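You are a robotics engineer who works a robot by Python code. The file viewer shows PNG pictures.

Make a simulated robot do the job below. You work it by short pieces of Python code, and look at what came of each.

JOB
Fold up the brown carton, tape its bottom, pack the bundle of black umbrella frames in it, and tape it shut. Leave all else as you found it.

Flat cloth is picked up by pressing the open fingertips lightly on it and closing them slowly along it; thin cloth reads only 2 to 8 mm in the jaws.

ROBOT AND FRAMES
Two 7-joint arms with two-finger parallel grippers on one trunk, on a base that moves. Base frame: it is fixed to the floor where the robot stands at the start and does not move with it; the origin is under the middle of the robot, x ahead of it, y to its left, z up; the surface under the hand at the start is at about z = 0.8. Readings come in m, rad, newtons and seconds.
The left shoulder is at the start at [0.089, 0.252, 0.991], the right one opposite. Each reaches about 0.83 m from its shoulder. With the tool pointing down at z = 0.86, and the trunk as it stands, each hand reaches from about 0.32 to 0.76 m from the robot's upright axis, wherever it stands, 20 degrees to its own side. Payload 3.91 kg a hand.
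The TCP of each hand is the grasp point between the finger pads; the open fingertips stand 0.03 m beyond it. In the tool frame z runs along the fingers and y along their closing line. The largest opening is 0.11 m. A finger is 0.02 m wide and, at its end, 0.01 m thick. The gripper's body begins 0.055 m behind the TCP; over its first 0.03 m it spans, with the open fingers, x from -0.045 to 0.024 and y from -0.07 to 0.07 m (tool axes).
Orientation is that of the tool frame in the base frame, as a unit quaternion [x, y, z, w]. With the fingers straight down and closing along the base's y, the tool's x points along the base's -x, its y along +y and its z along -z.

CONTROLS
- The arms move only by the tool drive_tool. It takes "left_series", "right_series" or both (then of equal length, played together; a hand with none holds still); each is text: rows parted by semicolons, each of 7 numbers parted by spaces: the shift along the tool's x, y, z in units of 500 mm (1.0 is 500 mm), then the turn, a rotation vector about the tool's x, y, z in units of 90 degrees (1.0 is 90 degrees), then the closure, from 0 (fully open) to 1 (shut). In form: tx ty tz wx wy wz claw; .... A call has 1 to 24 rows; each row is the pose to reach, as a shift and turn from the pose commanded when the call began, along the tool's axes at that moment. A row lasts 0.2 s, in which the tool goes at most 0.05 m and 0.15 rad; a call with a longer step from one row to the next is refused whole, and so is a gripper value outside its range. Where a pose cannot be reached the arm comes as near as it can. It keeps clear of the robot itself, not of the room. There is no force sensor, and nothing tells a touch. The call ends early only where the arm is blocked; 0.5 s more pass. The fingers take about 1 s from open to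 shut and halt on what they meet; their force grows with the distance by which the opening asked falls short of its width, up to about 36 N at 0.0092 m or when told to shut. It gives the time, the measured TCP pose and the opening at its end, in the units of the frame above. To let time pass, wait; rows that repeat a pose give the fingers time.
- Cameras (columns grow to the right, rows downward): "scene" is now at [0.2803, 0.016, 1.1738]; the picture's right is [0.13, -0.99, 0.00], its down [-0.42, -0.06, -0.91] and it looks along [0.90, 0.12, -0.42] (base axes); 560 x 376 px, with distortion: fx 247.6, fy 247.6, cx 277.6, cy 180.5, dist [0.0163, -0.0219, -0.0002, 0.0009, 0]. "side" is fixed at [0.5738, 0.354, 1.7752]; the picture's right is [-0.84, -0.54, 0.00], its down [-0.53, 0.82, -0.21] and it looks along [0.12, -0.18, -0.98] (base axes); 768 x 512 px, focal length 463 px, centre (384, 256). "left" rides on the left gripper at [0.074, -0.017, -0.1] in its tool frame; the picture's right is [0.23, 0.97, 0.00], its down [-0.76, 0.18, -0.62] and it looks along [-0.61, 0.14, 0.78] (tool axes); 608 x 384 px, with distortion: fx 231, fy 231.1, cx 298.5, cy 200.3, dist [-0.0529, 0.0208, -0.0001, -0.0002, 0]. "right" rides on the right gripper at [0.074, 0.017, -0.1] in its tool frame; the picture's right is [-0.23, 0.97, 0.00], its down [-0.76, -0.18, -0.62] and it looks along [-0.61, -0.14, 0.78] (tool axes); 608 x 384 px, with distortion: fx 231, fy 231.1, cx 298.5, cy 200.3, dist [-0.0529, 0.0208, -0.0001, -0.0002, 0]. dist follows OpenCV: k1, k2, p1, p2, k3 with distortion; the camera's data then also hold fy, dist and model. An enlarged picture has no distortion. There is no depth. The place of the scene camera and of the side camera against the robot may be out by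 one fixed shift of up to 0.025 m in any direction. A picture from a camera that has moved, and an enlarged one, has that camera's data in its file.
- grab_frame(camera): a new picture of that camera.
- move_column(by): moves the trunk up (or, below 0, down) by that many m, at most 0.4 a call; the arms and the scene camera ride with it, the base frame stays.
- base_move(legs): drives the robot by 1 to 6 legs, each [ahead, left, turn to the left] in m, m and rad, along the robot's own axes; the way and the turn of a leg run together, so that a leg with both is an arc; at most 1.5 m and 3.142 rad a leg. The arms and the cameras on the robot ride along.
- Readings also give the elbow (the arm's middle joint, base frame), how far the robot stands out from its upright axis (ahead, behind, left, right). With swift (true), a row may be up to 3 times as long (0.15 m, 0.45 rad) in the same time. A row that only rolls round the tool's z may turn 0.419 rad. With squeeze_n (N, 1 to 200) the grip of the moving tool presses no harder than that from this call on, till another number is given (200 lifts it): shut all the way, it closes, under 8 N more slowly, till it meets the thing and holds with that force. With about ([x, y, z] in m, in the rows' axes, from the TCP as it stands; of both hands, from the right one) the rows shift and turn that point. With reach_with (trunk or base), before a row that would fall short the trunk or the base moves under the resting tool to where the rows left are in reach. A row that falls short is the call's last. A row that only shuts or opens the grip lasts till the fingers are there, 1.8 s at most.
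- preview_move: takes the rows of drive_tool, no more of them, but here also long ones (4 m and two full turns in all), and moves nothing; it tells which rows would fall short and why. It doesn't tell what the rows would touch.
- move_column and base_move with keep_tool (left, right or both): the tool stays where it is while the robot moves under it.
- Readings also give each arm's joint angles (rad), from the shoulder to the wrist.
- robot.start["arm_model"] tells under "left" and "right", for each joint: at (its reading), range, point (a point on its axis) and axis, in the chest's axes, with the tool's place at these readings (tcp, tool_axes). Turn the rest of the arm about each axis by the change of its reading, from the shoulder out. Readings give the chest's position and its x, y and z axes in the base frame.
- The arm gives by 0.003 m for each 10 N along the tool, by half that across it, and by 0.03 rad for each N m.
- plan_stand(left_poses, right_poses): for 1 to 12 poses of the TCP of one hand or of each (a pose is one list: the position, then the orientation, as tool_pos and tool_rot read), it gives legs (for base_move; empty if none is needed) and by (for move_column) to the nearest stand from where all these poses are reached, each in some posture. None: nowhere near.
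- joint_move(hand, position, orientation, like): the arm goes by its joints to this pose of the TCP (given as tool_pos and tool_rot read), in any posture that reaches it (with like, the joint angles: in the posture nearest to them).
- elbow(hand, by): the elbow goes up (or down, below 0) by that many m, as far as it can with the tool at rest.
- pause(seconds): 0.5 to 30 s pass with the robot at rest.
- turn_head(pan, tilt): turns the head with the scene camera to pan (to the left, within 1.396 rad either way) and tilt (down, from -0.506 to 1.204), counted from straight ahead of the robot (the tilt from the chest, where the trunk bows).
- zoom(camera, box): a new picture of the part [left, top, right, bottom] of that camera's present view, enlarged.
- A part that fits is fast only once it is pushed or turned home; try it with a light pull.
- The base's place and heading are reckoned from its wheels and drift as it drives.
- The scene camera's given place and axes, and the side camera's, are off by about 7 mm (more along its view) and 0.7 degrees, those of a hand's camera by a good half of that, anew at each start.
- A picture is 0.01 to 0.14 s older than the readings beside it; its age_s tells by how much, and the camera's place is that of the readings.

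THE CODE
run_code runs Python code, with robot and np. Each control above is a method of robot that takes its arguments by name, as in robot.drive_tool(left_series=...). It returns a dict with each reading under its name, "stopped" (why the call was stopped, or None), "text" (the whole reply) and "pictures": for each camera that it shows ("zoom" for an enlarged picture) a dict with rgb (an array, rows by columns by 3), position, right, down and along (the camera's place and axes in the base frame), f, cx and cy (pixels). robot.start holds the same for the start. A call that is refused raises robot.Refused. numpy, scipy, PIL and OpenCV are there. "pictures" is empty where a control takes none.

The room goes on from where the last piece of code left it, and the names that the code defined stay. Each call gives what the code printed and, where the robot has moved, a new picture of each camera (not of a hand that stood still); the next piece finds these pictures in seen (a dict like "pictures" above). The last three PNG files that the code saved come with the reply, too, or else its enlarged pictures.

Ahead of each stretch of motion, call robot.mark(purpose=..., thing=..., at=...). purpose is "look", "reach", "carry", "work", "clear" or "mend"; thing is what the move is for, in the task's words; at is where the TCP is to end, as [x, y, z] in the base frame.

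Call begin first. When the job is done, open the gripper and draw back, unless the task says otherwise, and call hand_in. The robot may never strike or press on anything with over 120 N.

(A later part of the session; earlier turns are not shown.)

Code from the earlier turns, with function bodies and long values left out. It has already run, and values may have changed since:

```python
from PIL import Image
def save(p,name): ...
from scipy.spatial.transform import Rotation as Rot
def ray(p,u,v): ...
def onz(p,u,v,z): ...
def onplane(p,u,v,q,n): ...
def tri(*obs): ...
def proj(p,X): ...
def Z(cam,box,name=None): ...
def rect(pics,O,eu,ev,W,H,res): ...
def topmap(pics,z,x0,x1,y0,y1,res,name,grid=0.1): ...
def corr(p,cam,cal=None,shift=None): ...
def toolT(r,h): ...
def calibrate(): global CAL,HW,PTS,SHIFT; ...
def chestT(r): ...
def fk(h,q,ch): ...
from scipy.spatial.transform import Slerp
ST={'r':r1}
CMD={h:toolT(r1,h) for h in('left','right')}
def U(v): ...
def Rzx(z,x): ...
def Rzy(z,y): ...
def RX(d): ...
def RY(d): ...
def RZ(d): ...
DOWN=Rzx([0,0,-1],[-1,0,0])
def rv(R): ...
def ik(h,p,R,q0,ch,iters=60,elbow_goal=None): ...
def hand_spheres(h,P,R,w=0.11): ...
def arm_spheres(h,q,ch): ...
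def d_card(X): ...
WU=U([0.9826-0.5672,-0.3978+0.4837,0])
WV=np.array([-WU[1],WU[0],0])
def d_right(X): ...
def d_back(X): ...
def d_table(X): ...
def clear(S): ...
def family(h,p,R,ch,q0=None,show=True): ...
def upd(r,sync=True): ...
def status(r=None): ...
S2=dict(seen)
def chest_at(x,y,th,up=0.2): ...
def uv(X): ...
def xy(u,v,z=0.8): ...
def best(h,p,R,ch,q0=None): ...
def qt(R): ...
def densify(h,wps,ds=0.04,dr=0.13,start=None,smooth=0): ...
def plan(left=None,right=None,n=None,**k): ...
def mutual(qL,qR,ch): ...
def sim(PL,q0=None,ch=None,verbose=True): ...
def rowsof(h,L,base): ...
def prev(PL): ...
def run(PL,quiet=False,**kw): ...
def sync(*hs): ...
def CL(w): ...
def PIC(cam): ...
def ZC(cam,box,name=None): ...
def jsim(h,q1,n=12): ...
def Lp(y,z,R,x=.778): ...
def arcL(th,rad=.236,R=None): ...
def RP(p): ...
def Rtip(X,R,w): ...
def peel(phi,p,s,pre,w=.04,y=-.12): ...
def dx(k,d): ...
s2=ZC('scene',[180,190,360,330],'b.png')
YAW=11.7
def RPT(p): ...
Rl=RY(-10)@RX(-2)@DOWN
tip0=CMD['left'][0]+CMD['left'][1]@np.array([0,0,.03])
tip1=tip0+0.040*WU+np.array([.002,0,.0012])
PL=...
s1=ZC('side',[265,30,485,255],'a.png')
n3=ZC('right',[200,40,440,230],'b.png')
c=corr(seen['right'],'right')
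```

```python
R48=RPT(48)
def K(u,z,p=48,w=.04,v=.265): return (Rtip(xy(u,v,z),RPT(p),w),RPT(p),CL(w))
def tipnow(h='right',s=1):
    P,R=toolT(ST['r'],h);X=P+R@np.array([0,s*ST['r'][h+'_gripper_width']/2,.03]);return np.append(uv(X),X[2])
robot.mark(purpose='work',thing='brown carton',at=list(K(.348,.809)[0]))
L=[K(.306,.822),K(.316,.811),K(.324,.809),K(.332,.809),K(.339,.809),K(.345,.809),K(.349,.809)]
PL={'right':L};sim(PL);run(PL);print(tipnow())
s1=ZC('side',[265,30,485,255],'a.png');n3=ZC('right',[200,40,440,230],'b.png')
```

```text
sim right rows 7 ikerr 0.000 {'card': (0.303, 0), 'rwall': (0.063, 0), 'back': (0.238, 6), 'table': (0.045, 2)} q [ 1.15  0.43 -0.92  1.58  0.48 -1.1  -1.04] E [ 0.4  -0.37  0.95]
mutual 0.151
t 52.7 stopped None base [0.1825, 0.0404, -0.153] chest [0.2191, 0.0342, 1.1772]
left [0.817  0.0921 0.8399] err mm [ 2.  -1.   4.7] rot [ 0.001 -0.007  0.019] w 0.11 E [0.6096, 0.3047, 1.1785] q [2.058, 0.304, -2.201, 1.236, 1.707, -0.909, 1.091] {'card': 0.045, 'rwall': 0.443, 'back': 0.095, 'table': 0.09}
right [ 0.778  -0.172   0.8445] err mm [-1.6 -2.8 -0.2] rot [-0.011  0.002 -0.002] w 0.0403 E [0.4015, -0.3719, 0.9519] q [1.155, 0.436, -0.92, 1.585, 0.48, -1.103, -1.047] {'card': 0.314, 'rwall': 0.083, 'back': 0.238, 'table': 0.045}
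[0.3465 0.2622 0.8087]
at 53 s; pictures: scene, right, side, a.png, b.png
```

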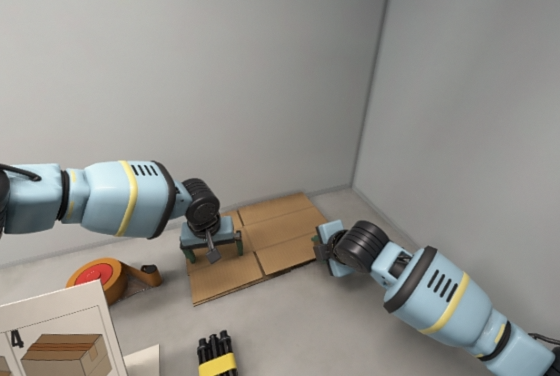

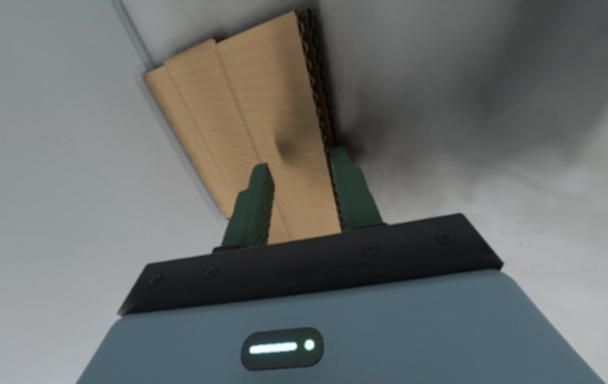

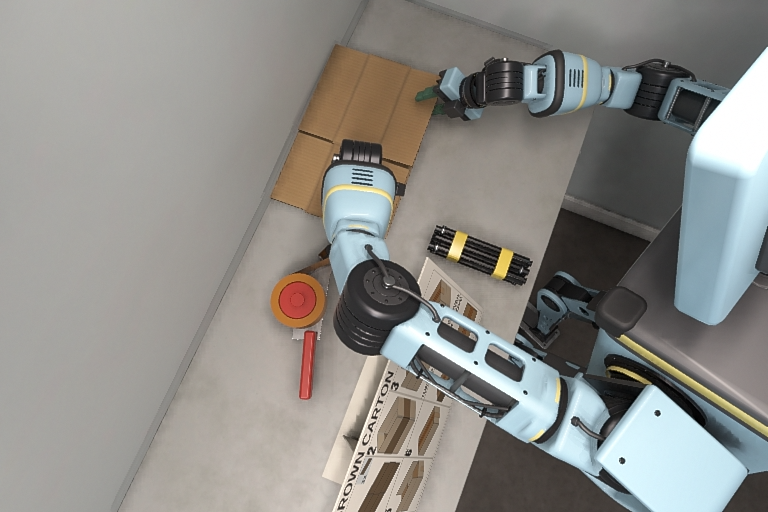

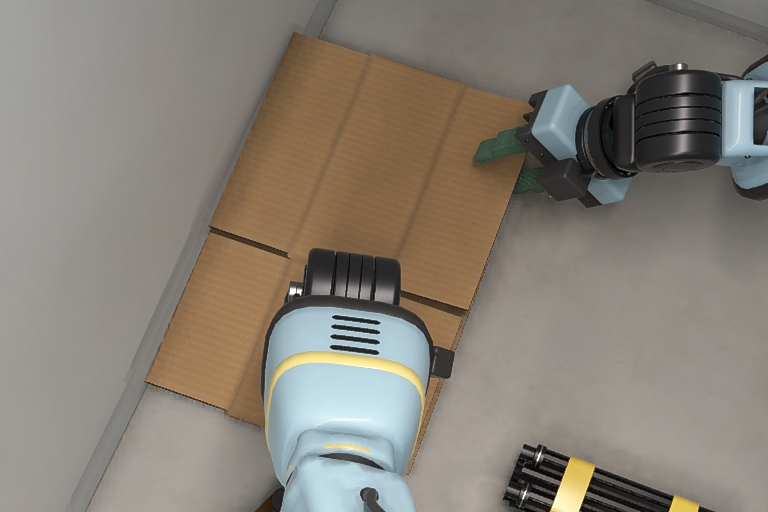

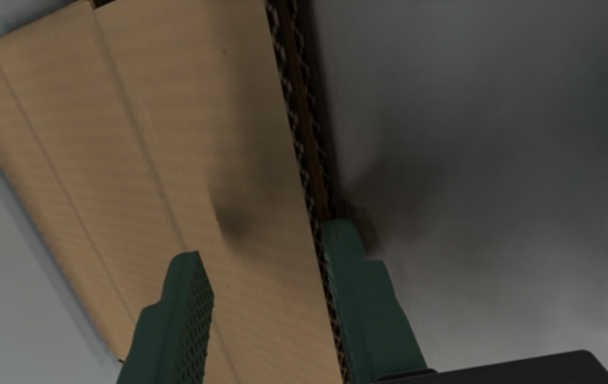

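```python
print(uv(onz(s1,295,33,.8135)),uv(onz(s1,146,381,.804)))
Image.fromarray(np.asarray(S2['right']['rgb'])[190:290,170:290]).resize((840,700),Image.BICUBIC).save('a.png')
s6=ZC('right',[110,10,260,230],'b.png')
s7=ZC('scene',[290,120,410,230],'c.png')
```

```text
[0.6113 0.1878] [0.5973 0.5879]
at 53 s; pictures: a.png, b.png, c.png
```

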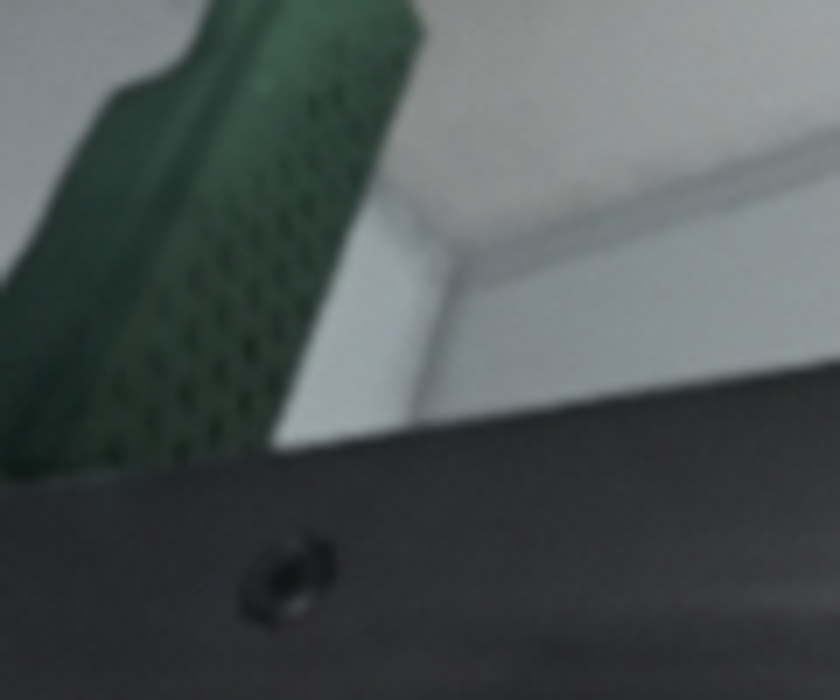

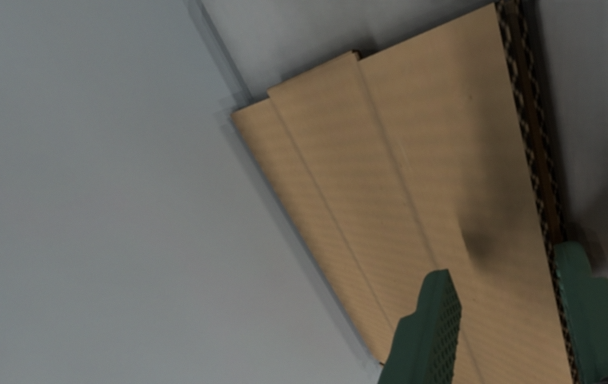

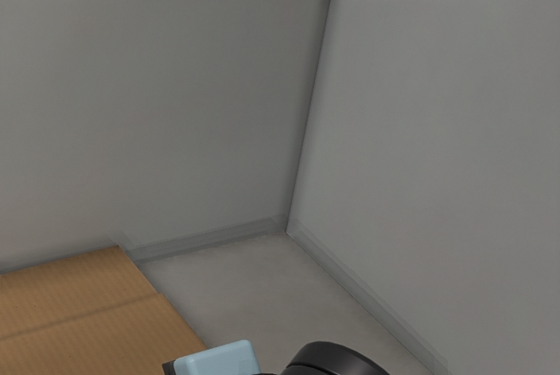

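```python
YAW=13.5
L=[K(.351,.812,47),K(.354,.817,44),K(.357,.822,41),K(.361,.825,38),K(.364,.826,36)]
PL={'right':L};sim(PL);run(PL);print(tipnow())
s1=ZC('side',[265,30,485,255],'a.png');n3=ZC('right',[200,40,440,230],'b.png')
```

```text
sim right rows 5 ikerr 0.000 {'card': (0.313, 2), 'rwall': (0.079, 2), 'back': (0.238, 0), 'table': (0.041, 4)} q [ 1.08  0.46 -0.89  1.63  0.35 -0.89 -1.02] E [ 0.38 -0.38  0.94]
mutual 0.154
t 54.1 stopped None base [0.1825, 0.0404, -0.153] chest [0.2194, 0.0343, 1.1771]
left [0.817  0.092  0.8398] err mm [ 2.  -1.1  4.6] rot [-0.001 -0.009  0.019] w 0.11 E [0.6096, 0.3047, 1.1785] q [2.058, 0.304, -2.201, 1.237, 1.705, -0.909, 1.091] {'card': 0.045, 'rwall': 0.443, 'back': 0.095, 'table': 0.09}
right [ 0.7863 -0.1686  0.8577] err mm [-1.  -0.6 -2.1] rot [-0.005  0.007  0.001] w 0.0409 E [0.3843, -0.3752, 0.9366] q [1.082, 0.464, -0.89, 1.632, 0.351, -0.899, -1.019] {'card': 0.314, 'rwall': 0.081, 'back': 0.248, 'table': 0.039}
[0.3624 0.2645 0.8234]
at 54 s; pictures: scene, right, side, a.png, b.png
```

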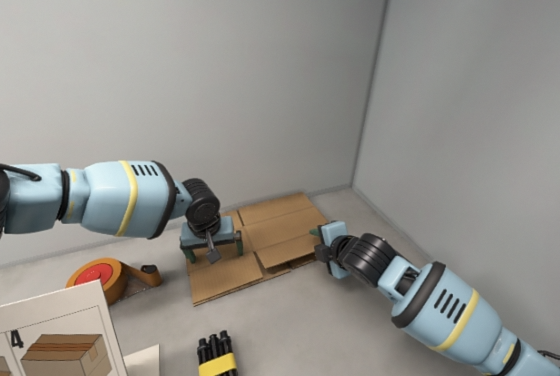

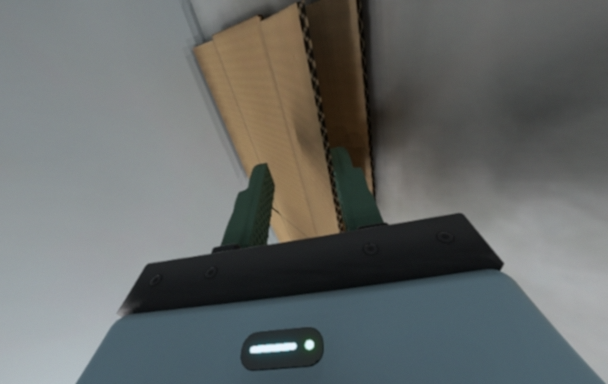

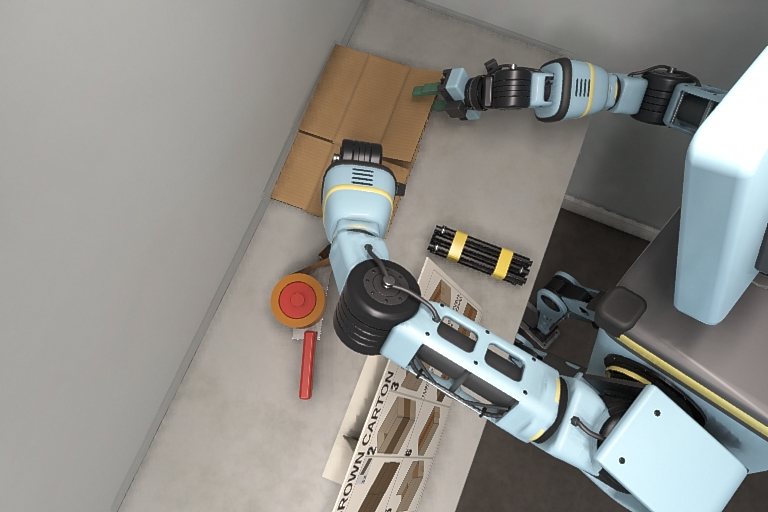

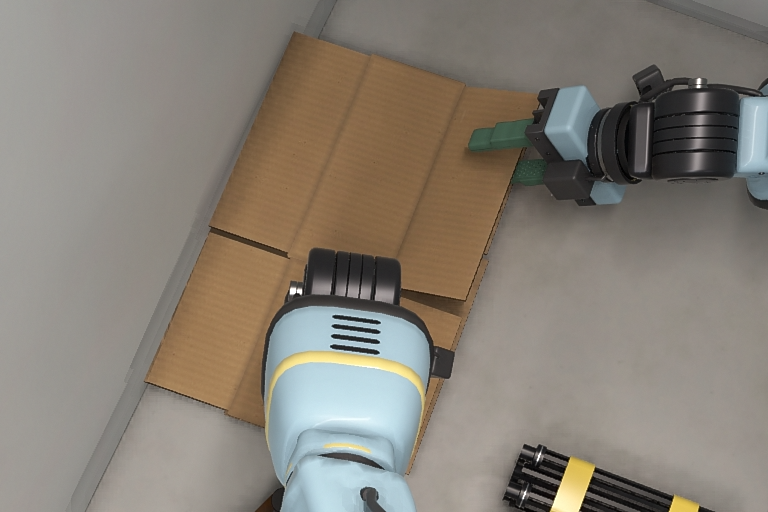

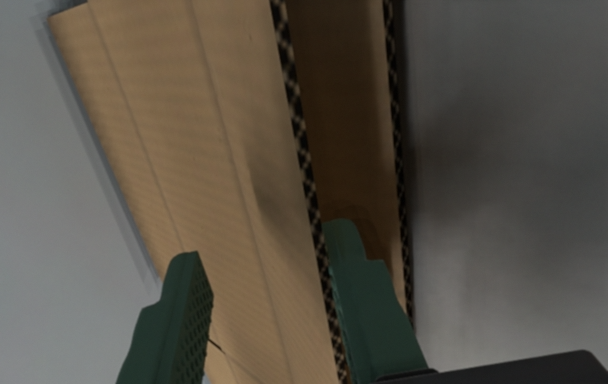

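```python
L=[K(.372,.827,35),K(.381,.828,35),K(.390,.828,35,.034),K(.397,.828,35,.026),K(.399,.828,35,.017),K(.399,.828,35,.008)]
k=K(.399,.828,35,.003);L+=[(k[0],k[1],1.0),(k[0],k[1],1.0)]
PL={'right':L};sim(PL);run(PL);print(tipnow())
s1=ZC('side',[265,30,485,255],'a.png');n3=ZC('right',[150,0,440,260],'b.png')
```

```text
sim right rows 8 ikerr 0.000 {'card': (0.315, 0), 'rwall': (0.084, 0), 'back': (0.221, 3), 'table': (0.027, 6)} q [ 1.11  0.41 -0.9   1.51  0.34 -0.81 -1.04] E [ 0.4  -0.36  0.94]
mutual 0.150
t 55.8 stopped None base [0.1825, 0.0404, -0.153] chest [0.2164, 0.0329, 1.1774]
left [0.8165 0.0918 0.8398] err mm [ 1.5 -1.3  4.6] rot [-0.    -0.011  0.013] w 0.11 E [0.6112, 0.3044, 1.176] q [2.056, 0.304, -2.201, 1.234, 1.705, -0.908, 1.082] {'card': 0.042, 'rwall': 0.443, 'back': 0.098, 'table': 0.09}
right [ 0.8054 -0.1637  0.8486] err mm [-5.3 -0.2  2.2] rot [-0.004 -0.002  0.003] w 0.0028 E [0.3917, -0.3614, 0.9389] q [1.105, 0.415, -0.897, 1.52, 0.34, -0.817, -1.04] {'card': 0.321, 'rwall': 0.091, 'back': 0.231, 'table': 0.029}
[0.3939 0.2659 0.8303]
at 56 s; pictures: scene, right, side, a.png, b.png
```

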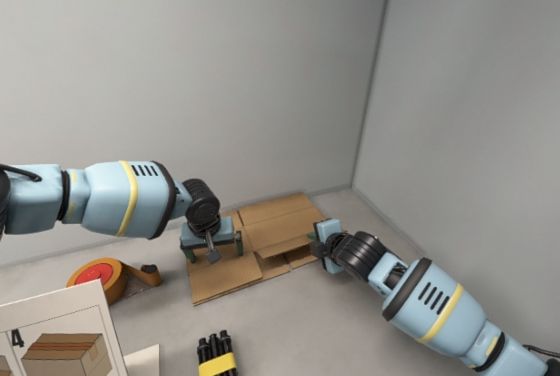

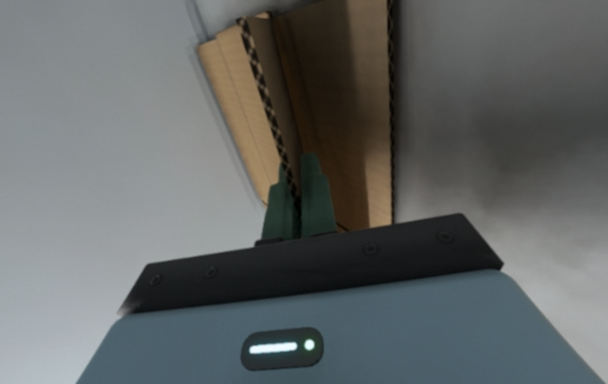

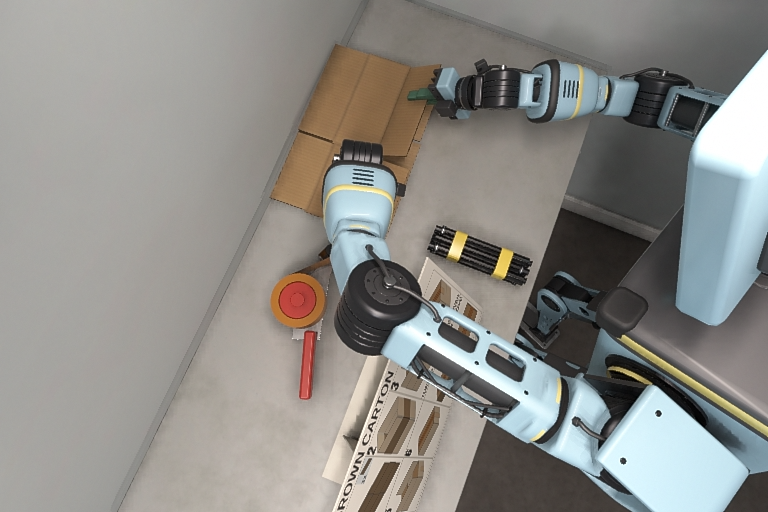

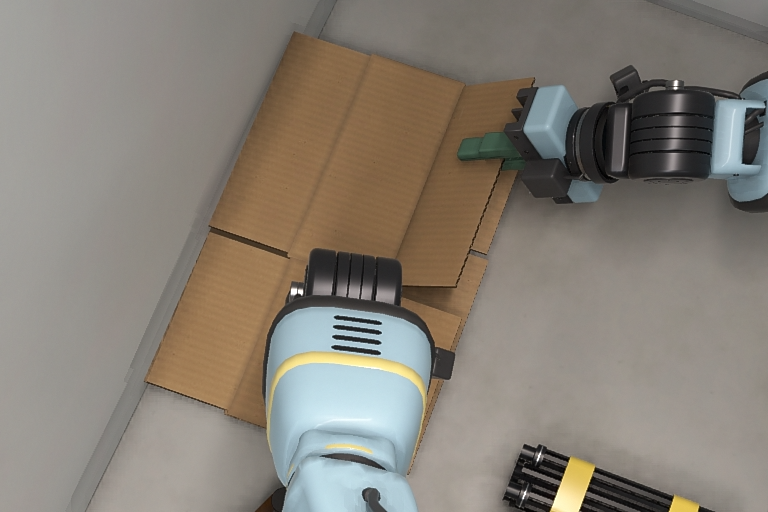

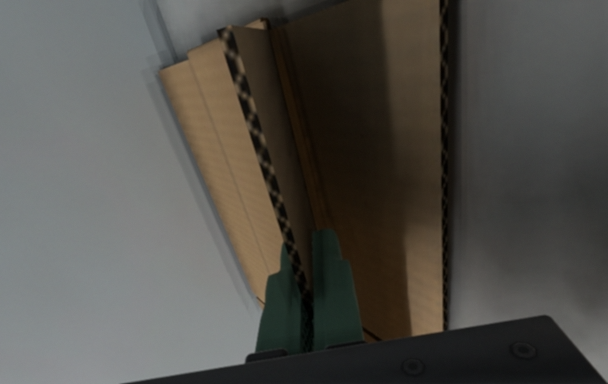

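```python
P,R=toolT(ST['r'],'right')
s2=ZC('scene',[230,185,350,285],'a.png')
for n,a,b in[('flap corner R',(534,78),(223,28)),('hinge R',(464,84),(264,19)),('far corner R',(295,33),(161,70))]:
    X,e=tri((s1,*a),(n3,*b));print(n,X,uv(X),R.T@(X-P),e)
X=onplane(s1,457,287,P,R[:,1]);print('flap corner L',X,uv(X),R.T@(X-P))
X=onz(s1,400,262,.813);print('hinge mid',uv(X),R.T@(X-P))
```

```text
flap corner R [ 0.81   -0.2513  0.8601] [0.3569 0.1785] [ 0.0862  0.0002 -0.0197] [0.0006, 0.0006]
hinge R [ 0.8797 -0.2384  0.8105] [0.4277 0.1769] [0.09   0.0003 0.0667] [0.0006, 0.0006]
far corner R [ 1.0583 -0.1914  0.8108] [0.6121 0.1868] [ 0.0866 -0.1058  0.2178] [0.0006, 0.0006]
flap corner L [ 0.7533 -0.0265  0.8606] [0.3468 0.41  ] [-0.1456 -0.     -0.0222]
hinge mid [0.4144 0.385 ] [-0.1184  0.001   0.0598]
at 56 s; pictures: a.png
```

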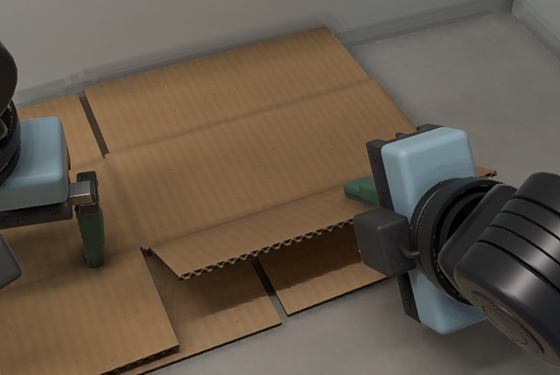

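```python
HG=np.array([0,0,.065])
def HK(X,R,g=1.0): return (np.array(X)-R@HG,R,g)
P,R=toolT(ST['r'],'right');H0=P+R@HG;print(H0,uv(H0))
H0[2]=.8115
Lr=[HK(H0-d*WU+[0,0,dz],RPT(p)) for d,p,dz in[(0,35,0),(.002,35,0),(.012,39,0),(.025,46,0),(.038,53,0),(.05,60,0),(.06,67,0),(.068,74,0),(.072,80,0),(.074,85,0)]]
PL=plan(left=[(CMD['left'][0]+[0,0,.03],None,None,.025),([.76,.12,1.0],DOWN,CL(.07)),([.70,.14,1.14],DOWN,CL(.04))],n=len(Lr),smooth=.7)
PL['right']=Lr;sim(PL);prev(PL)
robot.mark(purpose='work',thing='brown carton',at=list(Lr[-1][0]))
run(PL)
```

```text
[ 0.8572 -0.1513  0.8113] [0.4234 0.2668]
sim left rows 10 ikerr 0.000 {'card': (0.049, 0), 'rwall': (0.445, 0), 'back': (0.097, 0), 'table': (0.107, 0)} q [ 2.64  0.58 -2.01  1.66  2.1  -1.49  1.09] E [0.53 0.4  1.34]
sim right rows 10 ikerr 0.000 {'card': (0.312, 5), 'rwall': (0.081, 4), 'back': (0.182, 9), 'table': (0.029, 0)} q [ 1.5   0.2  -0.98  1.09  0.9  -1.65 -1.28] E [ 0.49 -0.31  1.03]
mutual 0.151
every row is in reach
t 58.4 stopped None base [0.1825, 0.0404, -0.153] chest [0.2195, 0.0339, 1.1782]
left [0.6997 0.1382 1.1391] err mm [-0.3 -1.8 -0.9] rot [-0.002  0.     0.008] w 0.0394 E [0.541, 0.403, 1.3406] q [2.632, 0.585, -1.997, 1.672, 2.098, -1.494, 1.112] {'card': 0.162, 'rwall': 0.507, 'back': 0.18, 'table': 0.313}
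right [ 0.7798 -0.1676  0.8769] err mm [ 0.6 -0.   0.6] rot [ 0.008 -0.014  0.003] w 0.0027 E [0.4873, -0.3096, 1.0263] q [1.484, 0.215, -0.955, 1.127, 0.885, -1.658, -1.272] {'card': 0.321, 'rwall': 0.124, 'back': 0.183, 'table': 0.125}
at 58 s; pictures: scene, right, left, side
```

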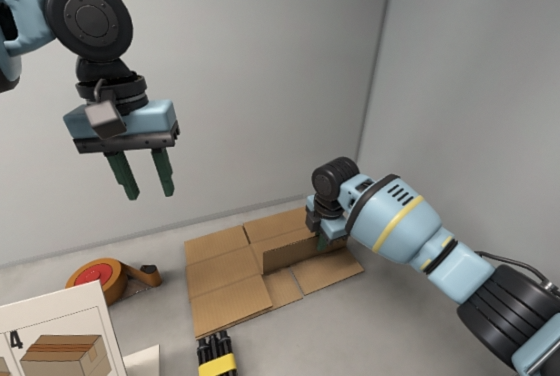

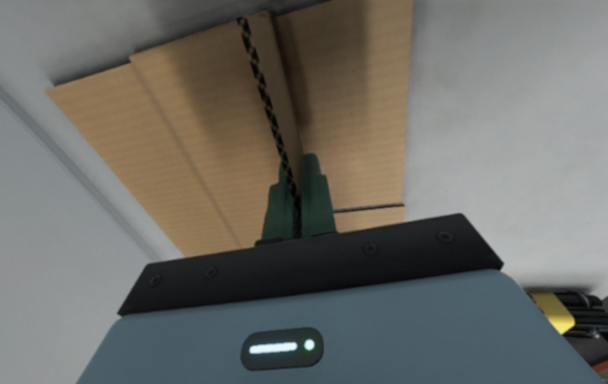

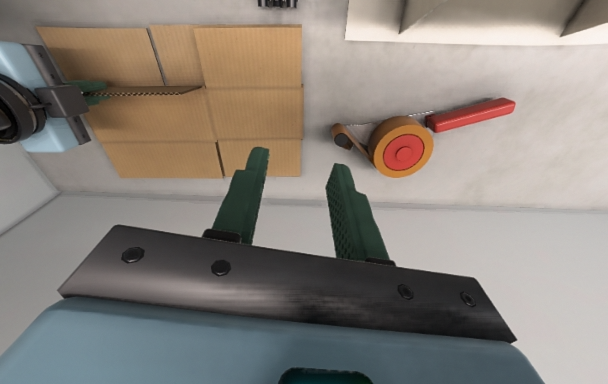

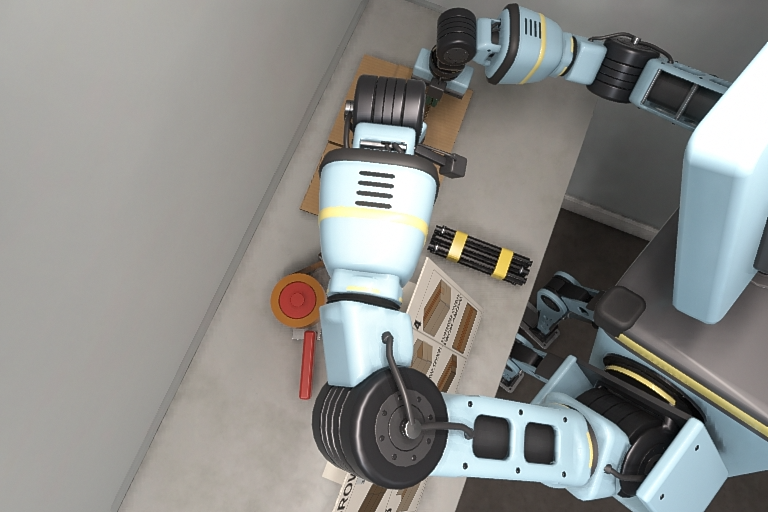

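```python
DL=ZC('left',[315,80,530,200],'a.png')
Lr=[HK(H0-d*WU+[0,0,dz],RPT(p)) for d,p,dz in[(.078,85,.015),(.085,84,.04),(.093,83,.07),(.10,82,.10),(.107,81,.125),(.11,80,.14)]]
PL={'right':Lr};sim(PL)
robot.mark(purpose='carry',thing='brown carton',at=list(Lr[-1][0]))
run(PL)
```

```text
sim right rows 6 ikerr 0.000 {'card': (0.306, 3), 'rwall': (0.086, 5), 'back': (0.185, 0), 'table': (0.14, 0)} q [ 1.58  0.33 -0.84  1.5   0.99 -1.93 -1.1 ] E [ 0.49 -0.35  1.06]
mutual 0.181
t 60.8 stopped None base [0.1825, 0.0404, -0.153] chest [0.2194, 0.0341, 1.1786]
left [0.6989 0.1393 1.1395] err mm [-1.1 -0.7 -0.5] rot [-0.002  0.     0.008] w 0.0394 E [0.5393, 0.4015, 1.3393] q [2.632, 0.586, -1.997, 1.676, 2.096, -1.494, 1.114] {'card': 0.162, 'rwall': 0.507, 'back': 0.18, 'table': 0.313}
right [ 0.7382 -0.1758  1.0157] err mm [-0.3  0.4  0.2] rot [-0.003 -0.003  0.002] w 0.0026 E [0.4846, -0.3695, 1.0946] q [1.684, 0.4, -1.016, 1.499, 1.143, -1.82, -1.04] {'card': 0.31, 'rwall': 0.066, 'back': 0.23, 'table': 0.232}
at 61 s; pictures: scene, right, side, a.png
```

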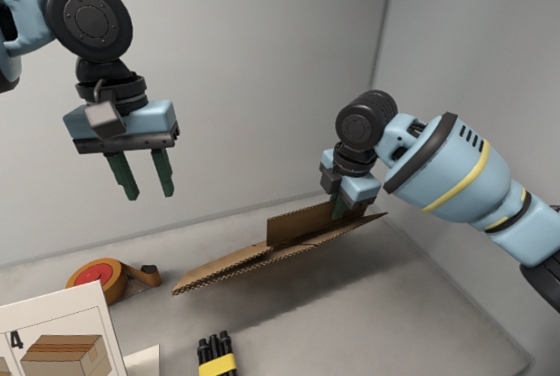

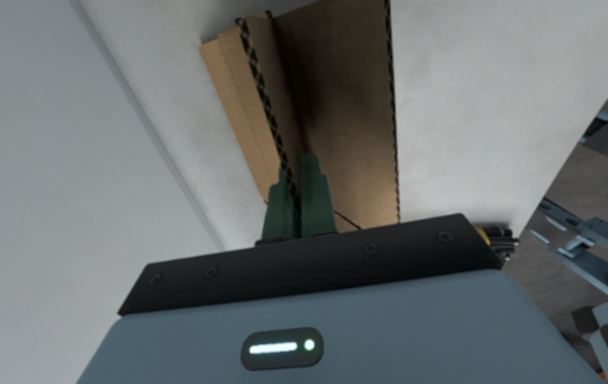

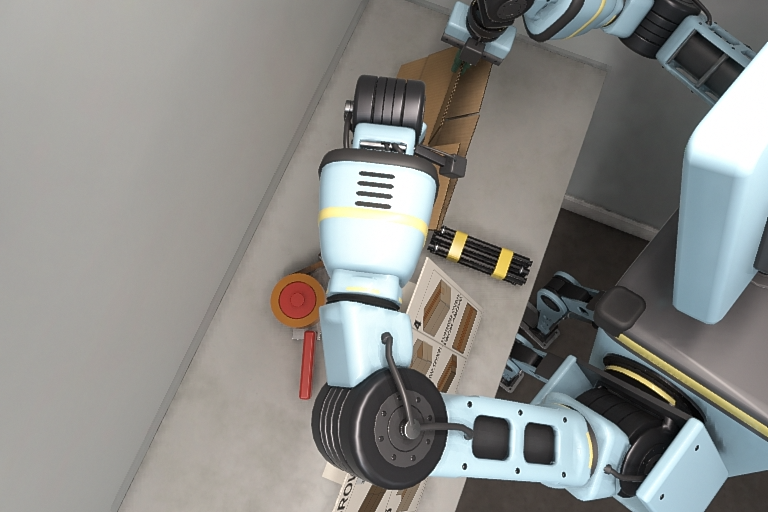

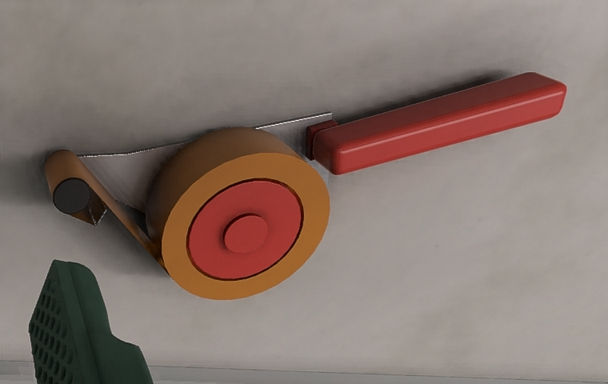

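```python
P,R=toolT(ST['r'],'right');c=corr(seen['right'],'right')
for n,a in[('far corner',(199,45)),('far hinge',(217,38)),('hinge',(271,13))]:
    X=onplane(c,*a,P+R@np.array([.087,0,0]),R[:,0]);t=R.T@(X-P);d=t-HG;print(n,X,t,np.hypot(d[1],d[2]),np.degrees(np.arctan2(-d[1],d[2])))
cs=corr(seen['scene'],'scene')
X=onplane(cs,388,212,P+R@np.array([.087,0,0]),R[:,0]);t=R.T@(X-P);d=t-HG;print('BS flap corner',X,t,np.hypot(d[1],d[2]),np.degrees(np.arctan2(d[1],-d[2])))
X=onplane(cs,172,292,P+R@np.array([-.318,0,0]),R[:,0]);t=R.T@(X-P);d=t-HG;print('left corner',X,t,np.hypot(d[1],d[2]),np.degrees(np.arctan2(d[1],-d[2])))
s2=ZC('scene',[160,185,400,305],'a.png')
```

```text
far corner [ 0.8924 -0.2288  0.8231] [ 0.087  -0.1015  0.2141] 0.1803368090401698 34.23799272590579
far hinge [ 0.8436 -0.2404  0.8726] [ 0.087  -0.0608  0.1566] 0.10989348969005527 33.58005976719069
hinge [ 0.7565 -0.261   0.9929] [0.087  0.0062 0.0224] 0.04308589445548314 -171.71679802470314
BS flap corner [ 0.7133 -0.2714  1.0063] [0.087  0.0476 0.0014] 0.07942887203719444 36.83222435980202
left corner [0.6158 0.1217 0.987 ] [-0.318   0.0531  0.0184] 0.07065744202550563 48.74621157692351
at 61 s; pictures: a.png
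```

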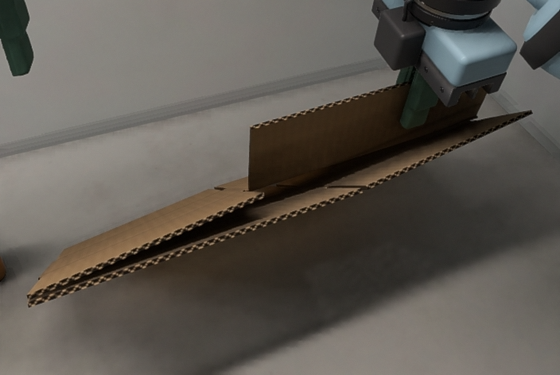

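```python
ZZ=np.array([0,0,1.])
def RLean(lam,pitch=0,cam=-1):
    l=np.radians(lam);z=np.sin(l)*WV-np.cos(l)*ZZ;R=Rzx(z,cam*WU)
    return R@Rot.from_rotvec([0,np.radians(pitch)*cam,0]).as_matrix()
def flatpts(P,R,a=37):
    d=np.array([0,-np.sin(np.radians(a)),np.cos(np.radians(a))])
    return [P+R@(HG+np.array([x,0,0])+t*d) for x in np.linspace(.09,-.32,6) for t in(-.085,.05,.185)]
NB=xy(-.26,.62);print(NB)
chn=chest_at(NB[0],NB[1],11.7,.18)
q0={'right':ik('right',*CMD['right'],ST['r']['right_joint angles'],chn)[0]}
print(q0,clear(arm_spheres('right',q0['right'],chn)))
Hn=CMD['right'][0]+CMD['right'][1]@HG
def hpath(keys,n):
    T=np.linspace(0,1,len(keys));sl=Slerp(T,Rot.from_matrix([k[1] for k in keys]));X=np.array([k[0] for k in keys])
    return [HK([np.interp(t,T,X[:,i]) for i in range(3)],sl(t).as_matrix()) for t in np.linspace(0,1,n+1)[1:]]
Rm=Slerp([0,1],Rot.from_matrix([CMD['right'][1],RLean(39)]))(.5).as_matrix()
Lr=hpath([(Hn,CMD['right'][1]),(xy(.17,.29,1.01),Rm),(xy(.10,.36,1.008),RLean(39))],16)
for k in Lr[::2]: print(clear([(x,0) for x in flatpts(k[0],k[1])]))
sim({'right':Lr},q0,chn)
```

```text
[0.1165 0.0562 0.8   ]
{'right': array([ 1.5527,  0.8684, -0.8682,  1.6027,  1.2076, -1.7973, -1.0407])} {'card': 0.31, 'rwall': 0.067, 'back': 0.23, 'table': 0.235}
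{'card': 0.069, 'rwall': 0.177, 'back': 0.145, 'table': 0.023}
{'card': 0.082, 'rwall': 0.174, 'back': 0.134, 'table': 0.021}
{'card': 0.122, 'rwall': 0.179, 'back': 0.127, 'table': 0.02}
{'card': 0.169, 'rwall': 0.191, 'back': 0.126, 'table': 0.023}
{'card': 0.214, 'rwall': 0.216, 'back': 0.125, 'table': 0.022}
{'card': 0.243, 'rwall': 0.253, 'back': 0.125, 'table': 0.017}
{'card': 0.271, 'rwall': 0.295, 'back': 0.135, 'table': 0.016}
{'card': 0.286, 'rwall': 0.342, 'back': 0.156, 'table': 0.02}
sim right rows 16 ikerr 0.000 {'card': (0.314, 0), 'rwall': (-0.024, 15), 'back': (0.241, 0), 'table': (0.236, 0)} q [ 1.04  1.47 -0.49  2.17  2.13 -1.33  0.64] E [ 0.33 -0.49  1.15]
mutual 0.380
at 61 s; pictures: none, as the robot has not moved
```

```python
for bv,bu,th,up in[(.62,-.26,11.7,.18),(.70,-.22,11.7,.25)]:
    B=xy(bu,bv);chn=chest_at(B[0],B[1],th,up);print('BASE',bv,bu,th,up)
    for nm,h,X,R in[('Rflat','right',xy(.11,.37,1.008),RLean(39)),('Ropen','right',xy(.15,.30,1.0),RLean(20)),('Lflat','left',xy(.225,.376,1.008),RLean(-10)),('Lopen','left',xy(.09,.47,1.0),RLean(-15))]:
        print(nm);family(h,X-R@HG,R,chn)
```

```text
BASE 0.62 -0.26 11.7 0.18
Rflat
  -90 err 0.000 0.00 q [ 0.85  0.76  0.13  2.15  1.79 -2.01  0.94] E [ 0.39 -0.38  0.97] {'card': 0.33, 'rwall': 0.073, 'back': 0.397, 'table': 0.126}
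  -60 err 0.000 0.00 q [ 0.85  0.76  0.13  2.15  1.79 -2.01  0.94] E [ 0.39 -0.38  0.97] {'card': 0.33, 'rwall': 0.073, 'back': 0.397, 'table': 0.126}
  -30 err 0.000 0.00 q [ 0.84  1.15 -0.1   2.15  1.95 -1.61  0.82] E [ 0.37 -0.46  1.06] {'card': 0.33, 'rwall': 0.004, 'back': 0.397, 'table': 0.223}
  0 err 0.000 0.00 q [ 1.31  1.44 -0.76  2.15  2.12 -1.32  0.67] E [ 0.35 -0.49  1.15] {'card': 0.33, 'rwall': -0.021, 'back': 0.397, 'table': 0.263}
  30 err 0.000 0.00 q [ 1.74  1.47 -1.22  2.15  2.16 -1.26  0.63] E [ 0.35 -0.49  1.17] {'card': 0.33, 'rwall': -0.022, 'back': 0.397, 'table': 0.263}
  60 err 0.000 0.00 q [ 1.97  1.47 -1.46  2.15  2.17 -1.24  0.62] E [ 0.35 -0.49  1.18] {'card': 0.33, 'rwall': -0.022, 'back': 0.397, 'table': 0.263}
Ropen
  -90 err 0.000 0.00 q [ 1.12  1.01 -0.23  2.    1.68 -2.01  0.8 ] E [ 0.42 -0.42  1.05] {'card': 0.342, 'rwall': 0.029, 'back': 0.357, 'table': 0.2}
  -60 err 0.000 0.00 q [ 1.12  1.01 -0.23  2.    1.68 -2.01  0.8 ] E [ 0.42 -0.42  1.05] {'card': 0.342, 'rwall': 0.029, 'back': 0.357, 'table': 0.2}
  -30 err 0.000 0.00 q [ 1.2   1.12 -0.39  2.    1.75 -1.88  0.78] E [ 0.41 -0.44  1.09] {'card': 0.342, 'rwall': 0.011, 'back': 0.357, 'table': 0.234}
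  0 err 0.000 0.00 q [ 1.79  1.33 -1.16  2.    1.91 -1.58  0.7 ] E [ 0.39 -0.47  1.17] {'card': 0.342, 'rwall': -0.011, 'back': 0.357, 'table': 0.292}
  30 err 0.000 0.00 q [ 2.35  1.35 -1.8   2.    1.99 -1.46  0.65] E [ 0.38 -0.47  1.21] {'card': 0.342, 'rwall': -0.012, 'back': 0.357, 'table': 0.292}
  60 err 0.000 0.00 q [ 2.84  1.27 -2.37  2.    2.09 -1.32  0.58] E [ 0.37 -0.47  1.25] {'card': 0.342, 'rwall': -0.006, 'back': 0.357, 'table': 0.292}
Lflat
  -90 err 0.021 0.06 q [ 2.23 -0.4  -1.71  0.77  1.97 -1.39  1.21] E [0.43 0.22 1.25] {'card': 0.148, 'rwall': 0.351, 'back': 0.278, 'table': 0.313}
  -60 err 0.019 0.05 q [ 2.24 -0.4  -1.74  0.79  2.01 -1.37  1.2 ] E [0.43 0.22 1.25] {'card': 0.149, 'rwall': 0.35, 'back': 0.281, 'table': 0.312}
  -30 err 0.021 0.06 q [ 2.22 -0.4  -1.7   0.77  1.96 -1.39  1.21] E [0.43 0.22 1.24] {'card': 0.147, 'rwall': 0.351, 'back': 0.277, 'table': 0.314}
  0 err 0.019 0.05 q [ 2.25 -0.4  -1.75  0.79  2.02 -1.37  1.2 ] E [0.43 0.22 1.25] {'card': 0.15, 'rwall': 0.35, 'back': 0.282, 'table': 0.311}
  30 err 0.021 0.07 q [ 2.1  -0.4  -1.45  0.76  1.67 -1.51  1.23] E [0.43 0.22 1.22] {'card': 0.132, 'rwall': 0.351, 'back': 0.277, 'table': 0.315}
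  60 err 0.019 0.06 q [ 2.09 -0.4  -1.42  0.77  1.63 -1.52  1.24] E [0.43 0.22 1.21] {'card': 0.132, 'rwall': 0.35, 'back': 0.279, 'table': 0.316}
Lopen
  -90 err 0.000 0.00 q [ 1.55 -0.2  -0.98  1.76  1.16 -2.01  1.67] E [0.43 0.28 1.06] {'card': 0.055, 'rwall': 0.436, 'back': 0.417, 'table': 0.196}
  -60 err 0.000 0.00 q [ 1.55 -0.2  -0.98  1.76  1.16 -2.01  1.67] E [0.43 0.28 1.06] {'card': 0.055, 'rwall': 0.436, 'back': 0.417, 'table': 0.196}
  -30 err 0.000 0.00 q [ 1.7  -0.11 -1.12  1.76  1.33 -1.82  1.74] E [0.44 0.32 1.1 ] {'card': 0.059, 'rwall': 0.436, 'back': 0.417, 'table': 0.239}
  0 err 0.000 0.00 q [ 2.07 -0.   -1.45  1.76  1.65 -1.41  1.77] E [0.45 0.35 1.21] {'card': 0.122, 'rwall': 0.436, 'back': 0.406, 'table': 0.3}
  30 err 0.000 0.00 q [ 2.46 -0.02 -1.8   1.76  2.01 -1.01  1.66] E [0.41 0.34 1.32] {'card': 0.138, 'rwall': 0.436, 'back': 0.417, 'table': 0.3}
  60 err 0.000 0.00 q [ 2.81 -0.17 -2.11  1.76  2.56 -0.7   1.31] E [0.35 0.28 1.4 ] {'card': 0.138, 'rwall': 0.436, 'back': 0.417, 'table': 0.3}
BASE 0.7 -0.22 11.7 0.25
Rflat
  -90 err 0.000 0.00 q [ 0.34  0.8   0.33  2.    1.69 -2.01  0.55] E [ 0.32 -0.33  1.03] {'card': 0.33, 'rwall': 0.136, 'back': 0.397, 'table': 0.207}
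  -60 err 0.000 0.00 q [ 0.34  0.8   0.33  2.    1.69 -2.01  0.55] E [ 0.32 -0.33  1.03] {'card': 0.33, 'rwall': 0.136, 'back': 0.397, 'table': 0.207}
  -30 err 0.000 0.00 q [ 0.77  1.61 -0.72  2.    2.2  -1.2   0.24] E [ 0.3  -0.42  1.25] {'card': 0.33, 'rwall': 0.053, 'back': 0.397, 'table': 0.263}
  0 err 0.000 0.00 q [ 0.58  1.62 -0.54  2.    2.21 -1.19  0.23] E [ 0.3  -0.42  1.26] {'card': 0.33, 'rwall': 0.053, 'back': 0.397, 'table': 0.263}
  30 err 0.000 0.00 q [ 0.04  1.85 -0.19  2.    2.45 -1.    0.03] E [ 0.31 -0.41  1.33] {'card': 0.33, 'rwall': 0.064, 'back': 0.397, 'table': 0.263}
  60 err 0.000 0.00 q [-0.12  2.15 -0.26  2.    2.86 -0.85 -0.34] E [ 0.34 -0.36  1.4 ] {'card': 0.33, 'rwall': 0.103, 'back': 0.397, 'table': 0.263}
Ropen
  -90 err 0.000 0.00 q [ 0.53  1.    0.07  1.89  1.5  -2.01  0.45] E [ 0.35 -0.36  1.09] {'card': 0.342, 'rwall': 0.106, 'back': 0.357, 'table': 0.247}
  -60 err 0.000 0.00 q [ 0.53  1.    0.07  1.89  1.5  -2.01  0.45] E [ 0.35 -0.36  1.09] {'card': 0.342, 'rwall': 0.106, 'back': 0.357, 'table': 0.247}
  -30 err 0.000 0.00 q [ 0.53  1.14 -0.04  1.89  1.6  -1.86  0.45] E [ 0.34 -0.38  1.12] {'card': 0.342, 'rwall': 0.085, 'back': 0.357, 'table': 0.285}
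  0 err 0.000 0.00 q [ 1.    1.45 -0.76  1.89  1.83 -1.51  0.4 ] E [ 0.33 -0.41  1.22] {'card': 0.342, 'rwall': 0.058, 'back': 0.357, 'table': 0.292}
  30 err 0.000 0.00 q [ 1.41  1.48 -1.22  1.89  1.87 -1.45  0.39] E [ 0.33 -0.41  1.24] {'card': 0.342, 'rwall': 0.057, 'back': 0.357, 'table': 0.292}
  60 err 0.000 0.00 q [ 1.65  1.48 -1.47  1.89  1.88 -1.43  0.38] E [ 0.33 -0.41  1.24] {'card': 0.342, 'rwall': 0.057, 'back': 0.357, 'table': 0.292}
Lflat
  -90 err 0.096 0.24 q [ 1.72 -0.4  -1.48  0.77  1.5  -1.37  1.4 ] E [0.42 0.3  1.24] {'card': 0.099, 'rwall': 0.426, 'back': 0.265, 'table': 0.304}
  -60 err 0.096 0.25 q [ 1.72 -0.4  -1.47  0.77  1.48 -1.37  1.4 ] E [0.42 0.3  1.24] {'card': 0.101, 'rwall': 0.427, 'back': 0.263, 'table': 0.306}
  -30 err 0.096 0.25 q [ 1.72 -0.4  -1.48  0.77  1.49 -1.37  1.4 ] E [0.42 0.3  1.24] {'card': 0.1, 'rwall': 0.426, 'back': 0.264, 'table': 0.305}
  0 err 0.094 0.23 q [ 1.73 -0.4  -1.5   0.78  1.51 -1.36  1.4 ] E [0.42 0.3  1.24] {'card': 0.099, 'rwall': 0.425, 'back': 0.267, 'table': 0.302}
  30 err 0.086 0.19 q [ 1.74 -0.4  -1.53  0.81  1.55 -1.34  1.38] E [0.42 0.3  1.24] {'card': 0.101, 'rwall': 0.419, 'back': 0.277, 'table': 0.299}
  60 err 0.096 0.25 q [ 1.72 -0.4  -1.47  0.77  1.48 -1.37  1.4 ] E [0.42 0.3  1.24] {'card': 0.101, 'rwall': 0.427, 'back': 0.263, 'table': 0.306}
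Lopen
  -90 err 0.000 0.00 q [ 1.15 -0.4  -1.04  1.5   0.83 -1.91  1.5 ] E [0.38 0.29 1.09] {'card': 0.109, 'rwall': 0.436, 'back': 0.417, 'table': 0.227}
  -60 err 0.000 0.00 q [ 1.15 -0.4  -1.04  1.5   0.83 -1.91  1.5 ] E [0.38 0.29 1.09] {'card': 0.109, 'rwall': 0.436, 'back': 0.417, 'table': 0.227}
  -30 err 0.000 0.00 q [ 1.41 -0.29 -1.27  1.5   1.16 -1.67  1.66] E [0.42 0.33 1.15] {'card': 0.101, 'rwall': 0.436, 'back': 0.417, 'table': 0.287}
  0 err 0.000 0.00 q [ 1.76 -0.24 -1.57  1.5   1.53 -1.31  1.75] E [0.44 0.35 1.25] {'card': 0.138, 'rwall': 0.436, 'back': 0.416, 'table': 0.3}
  30 err 0.000 0.00 q [ 2.11 -0.29 -1.88  1.5   1.93 -0.95  1.68] E [0.42 0.33 1.34] {'card': 0.138, 'rwall': 0.436, 'back': 0.417, 'table': 0.3}
  60 err 0.000 0.00 q [ 2.37 -0.4  -2.1   1.5   2.37 -0.71  1.47] E [0.38 0.29 1.4 ] {'card': 0.138, 'rwall': 0.436, 'back': 0.417, 'table': 0.3}
at 61 s; pictures: none, as the robot has not moved
```

```python
def Rseam(psi,lam,pitch=0,cam=-1):
    return RZ(psi)@RLean(lam,pitch,cam)
for bv,bu,th,up,psi in[(.59,-.2,-8.8,.18,0),(.66,-.2,-8.8,.18,0),(.66,-.2,-8.8,.18,-20)]:
    B=xy(bu,bv);chn=chest_at(B[0],B[1],th,up);print('BASE',bv,bu,th,up,psi)
    e=RZ(psi)@WU;f=RZ(psi)@WV;C=xy(.18,.385,1.0)
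    for nm,h,X,R in[('Rflat','right',C-.06*e+.085*f,Rseam(psi,39)),('Ropen','right',C-.03*e-.085*f,Rseam(psi,12)),('Lflat','left',C+.055*e+.09*f,Rseam(psi,-10)),('Lopen','left',C-.085*e+.085*f,Rseam(psi,-15))]:
        F=family(h,X-R@HG,R,chn,show=False);print(nm,[(round(x[1],3),round(x[3][2],2),x[4]['rwall' if h=='right' else 'card']) for x in F[1:]])
```

```text
BASE 0.59 -0.2 -8.8 0.18 0
Rflat [(np.float64(0.0), np.float64(0.96), 0.125), (np.float64(0.0), np.float64(1.05), 0.029), (np.float64(0.0), np.float64(1.18), -0.006), (np.float64(0.0), np.float64(1.3), 0.022), (np.float64(0.0), np.float64(1.37), 0.065)]
Ropen [(np.float64(0.0), np.float64(1.08), 0.017), (np.float64(0.0), np.float64(1.09), 0.01), (np.float64(0.0), np.float64(1.21), -0.017), (np.float64(0.0), np.float64(1.33), 0.015), (np.float64(0.0), np.float64(1.4), 0.081)]
Lflat [(np.float64(0.0), np.float64(1.08), -0.031), (np.float64(0.0), np.float64(1.1), -0.015), (np.float64(0.0), np.float64(1.22), 0.085), (np.float64(0.0), np.float64(1.33), 0.097), (np.float64(0.0), np.float64(1.42), 0.097)]
Lopen [(np.float64(0.0), np.float64(1.06), -0.048), (np.float64(0.0), np.float64(1.08), -0.034), (np.float64(0.0), np.float64(1.22), 0.084), (np.float64(0.0), np.float64(1.35), 0.134), (np.float64(0.0), np.float64(1.44), 0.134)]
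BASE 0.66 -0.2 -8.8 0.18 0
Rflat [(np.float64(0.0), np.float64(0.96), 0.16), (np.float64(0.0), np.float64(1.06), 0.069), (np.float64(0.0), np.float64(1.18), 0.038), (np.float64(0.0), np.float64(1.3), 0.062), (np.float64(0.0), np.float64(1.36), 0.102)]
Ropen [(np.float64(0.0), np.float64(1.09), 0.06), (np.float64(0.0), np.float64(1.1), 0.057), (np.float64(0.0), np.float64(1.2), 0.035), (np.float64(0.0), np.float64(1.32), 0.064), (np.float64(0.0), np.float64(1.37), 0.104)]
Lflat [(np.float64(0.0), np.float64(1.08), -0.039), (np.float64(0.0), np.float64(1.11), -0.011), (np.float64(0.0), np.float64(1.22), 0.085), (np.float64(0.0), np.float64(1.32), 0.097), (np.float64(0.0), np.float64(1.4), 0.097)]
Lopen [(np.float64(0.0), np.float64(1.06), -0.057), (np.float64(0.0), np.float64(1.09), -0.037), (np.float64(0.0), np.float64(1.21), 0.084), (np.float64(0.0), np.float64(1.34), 0.134), (np.float64(0.0), np.float64(1.43), 0.134)]
BASE 0.66 -0.2 -8.8 0.18 -20
Rflat [(np.float64(0.0), np.float64(0.95), 0.167), (np.float64(0.0), np.float64(1.05), 0.073), (np.float64(0.0), np.float64(1.18), 0.039), (np.float64(0.0), np.float64(1.3), 0.064), (np.float64(0.0), np.float64(1.37), 0.115)]
Ropen [(np.float64(0.0), np.float64(1.07), 0.057), (np.float64(0.0), np.float64(1.09), 0.048), (np.float64(0.0), np.float64(1.2), 0.025), (np.float64(0.0), np.float64(1.32), 0.054), (np.float64(0.0), np.float64(1.37), 0.091)]
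Lflat [(np.float64(0.0), np.float64(1.09), -0.036), (np.float64(0.0), np.float64(1.12), -0.0), (np.float64(0.0), np.float64(1.22), 0.085), (np.float64(0.0), np.float64(1.31), 0.131), (np.float64(0.0), np.float64(1.37), 0.131)]
Lopen [(np.float64(0.0), np.float64(1.05), -0.053), (np.float64(0.0), np.float64(1.09), -0.029), (np.float64(0.0), np.float64(1.21), 0.083), (np.float64(0.0), np.float64(1.34), 0.091), (np.float64(0.0), np.float64(1.43), 0.091)]
at 61 s; pictures: none, as the robot has not moved
```

```python
def base_to(u,v,th,keep=None):
    x,y,h=ST['r']['robot x, y, heading'];B=xy(u,v);dth=np.radians(th)-h
    d=RZ(-np.degrees(h))@np.array([B[0]-x,B[1]-y,0])
    if abs(dth)>1e-3:
        a=dth/2;d=RZ(-np.degrees(a))@d*(a/np.sin(a))
    kw={'keep_tool':keep} if keep else {}
    old=dict(CMD);r=robot.base_move(legs=[[float(d[0]),float(d[1]),float(dth)]],**kw);upd(r)
    print('base uv',uv(list(r['robot x, y, heading'][:2])+[0]));status();return r
robot.mark(purpose='carry',thing='brown carton',at=list(xy(.12,.47,1.008)-RLean(39)@HG))
base_to(-.21,.68,-8.77,'right')
Hn=CMD['right'][0]+CMD['right'][1]@HG
Rm=Slerp([0,1],Rot.from_matrix([CMD['right'][1],RLean(39)]))(.5).as_matrix()
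Lr=hpath([(Hn,CMD['right'][1]),(xy(.19,.33,1.01),Rm),(xy(.12,.465,1.008),RLean(39))],16)
for k in Lr[1::2]: print(clear([(x,0) for x in flatpts(k[0],k[1])]),min(np.linalg.norm(x-CMD['left'][0]) for x in flatpts(k[0],k[1])))
sim({'right':Lr});prev({'right':Lr})
```

```text
base uv [-0.2131  0.6786]
t 63.6 stopped None base [0.1505, 0.1231, -0.158] chest [0.1902, 0.1207, 1.1765]
left [0.6706 0.2248 1.1398] err mm [0. 0. 0.] rot [0. 0. 0.] w 0.0394 E [0.5107, 0.4882, 1.3385] q [2.63, 0.586, -1.997, 1.676, 2.096, -1.494, 1.114] {'card': 0.145, 'rwall': 0.598, 'back': 0.191, 'table': 0.313}
right [ 0.7375 -0.1752  1.017 ] err mm [0. 0. 0.] rot [0. 0. 0.] w 0.0026 E [0.4436, -0.3108, 1.1046] q [1.705, 0.49, -0.986, 1.337, 1.15, -1.77, -1.274] {'card': 0.307, 'rwall': 0.133, 'back': 0.23, 'table': 0.24}
{'card': 0.065, 'rwall': 0.185, 'back': 0.135, 'table': 0.023} 0.11846480830664512
{'card': 0.096, 'rwall': 0.196, 'back': 0.12, 'table': 0.021} 0.08313018393979155
{'card': 0.141, 'rwall': 0.214, 'back': 0.111, 'table': 0.022} 0.08649674612203222
{'card': 0.177, 'rwall': 0.239, 'back': 0.109, 'table': 0.026} 0.11952462369740757
{'card': 0.193, 'rwall': 0.289, 'back': 0.104, 'table': 0.019} 0.15268076598684172
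{'card': 0.197, 'rwall': 0.346, 'back': 0.108, 'table': 0.016} 0.18292500724296
{'card': 0.196, 'rwall': 0.407, 'back': 0.124, 'table': 0.017} 0.20071753518425473
{'card': 0.177, 'rwall': 0.462, 'back': 0.151, 'table': 0.023} 0.21980689796021866
sim right rows 16 ikerr 0.000 {'card': (0.24, 15), 'rwall': (0.091, 15), 'back': (0.239, 0), 'table': (0.203, 15)} q [ 1.42  0.71 -0.73  2.04  1.85 -1.64  0.88] E [ 0.37 -0.37  1.05]
mutual 0.226
every row is in reach
at 64 s; pictures: scene, left, side
```

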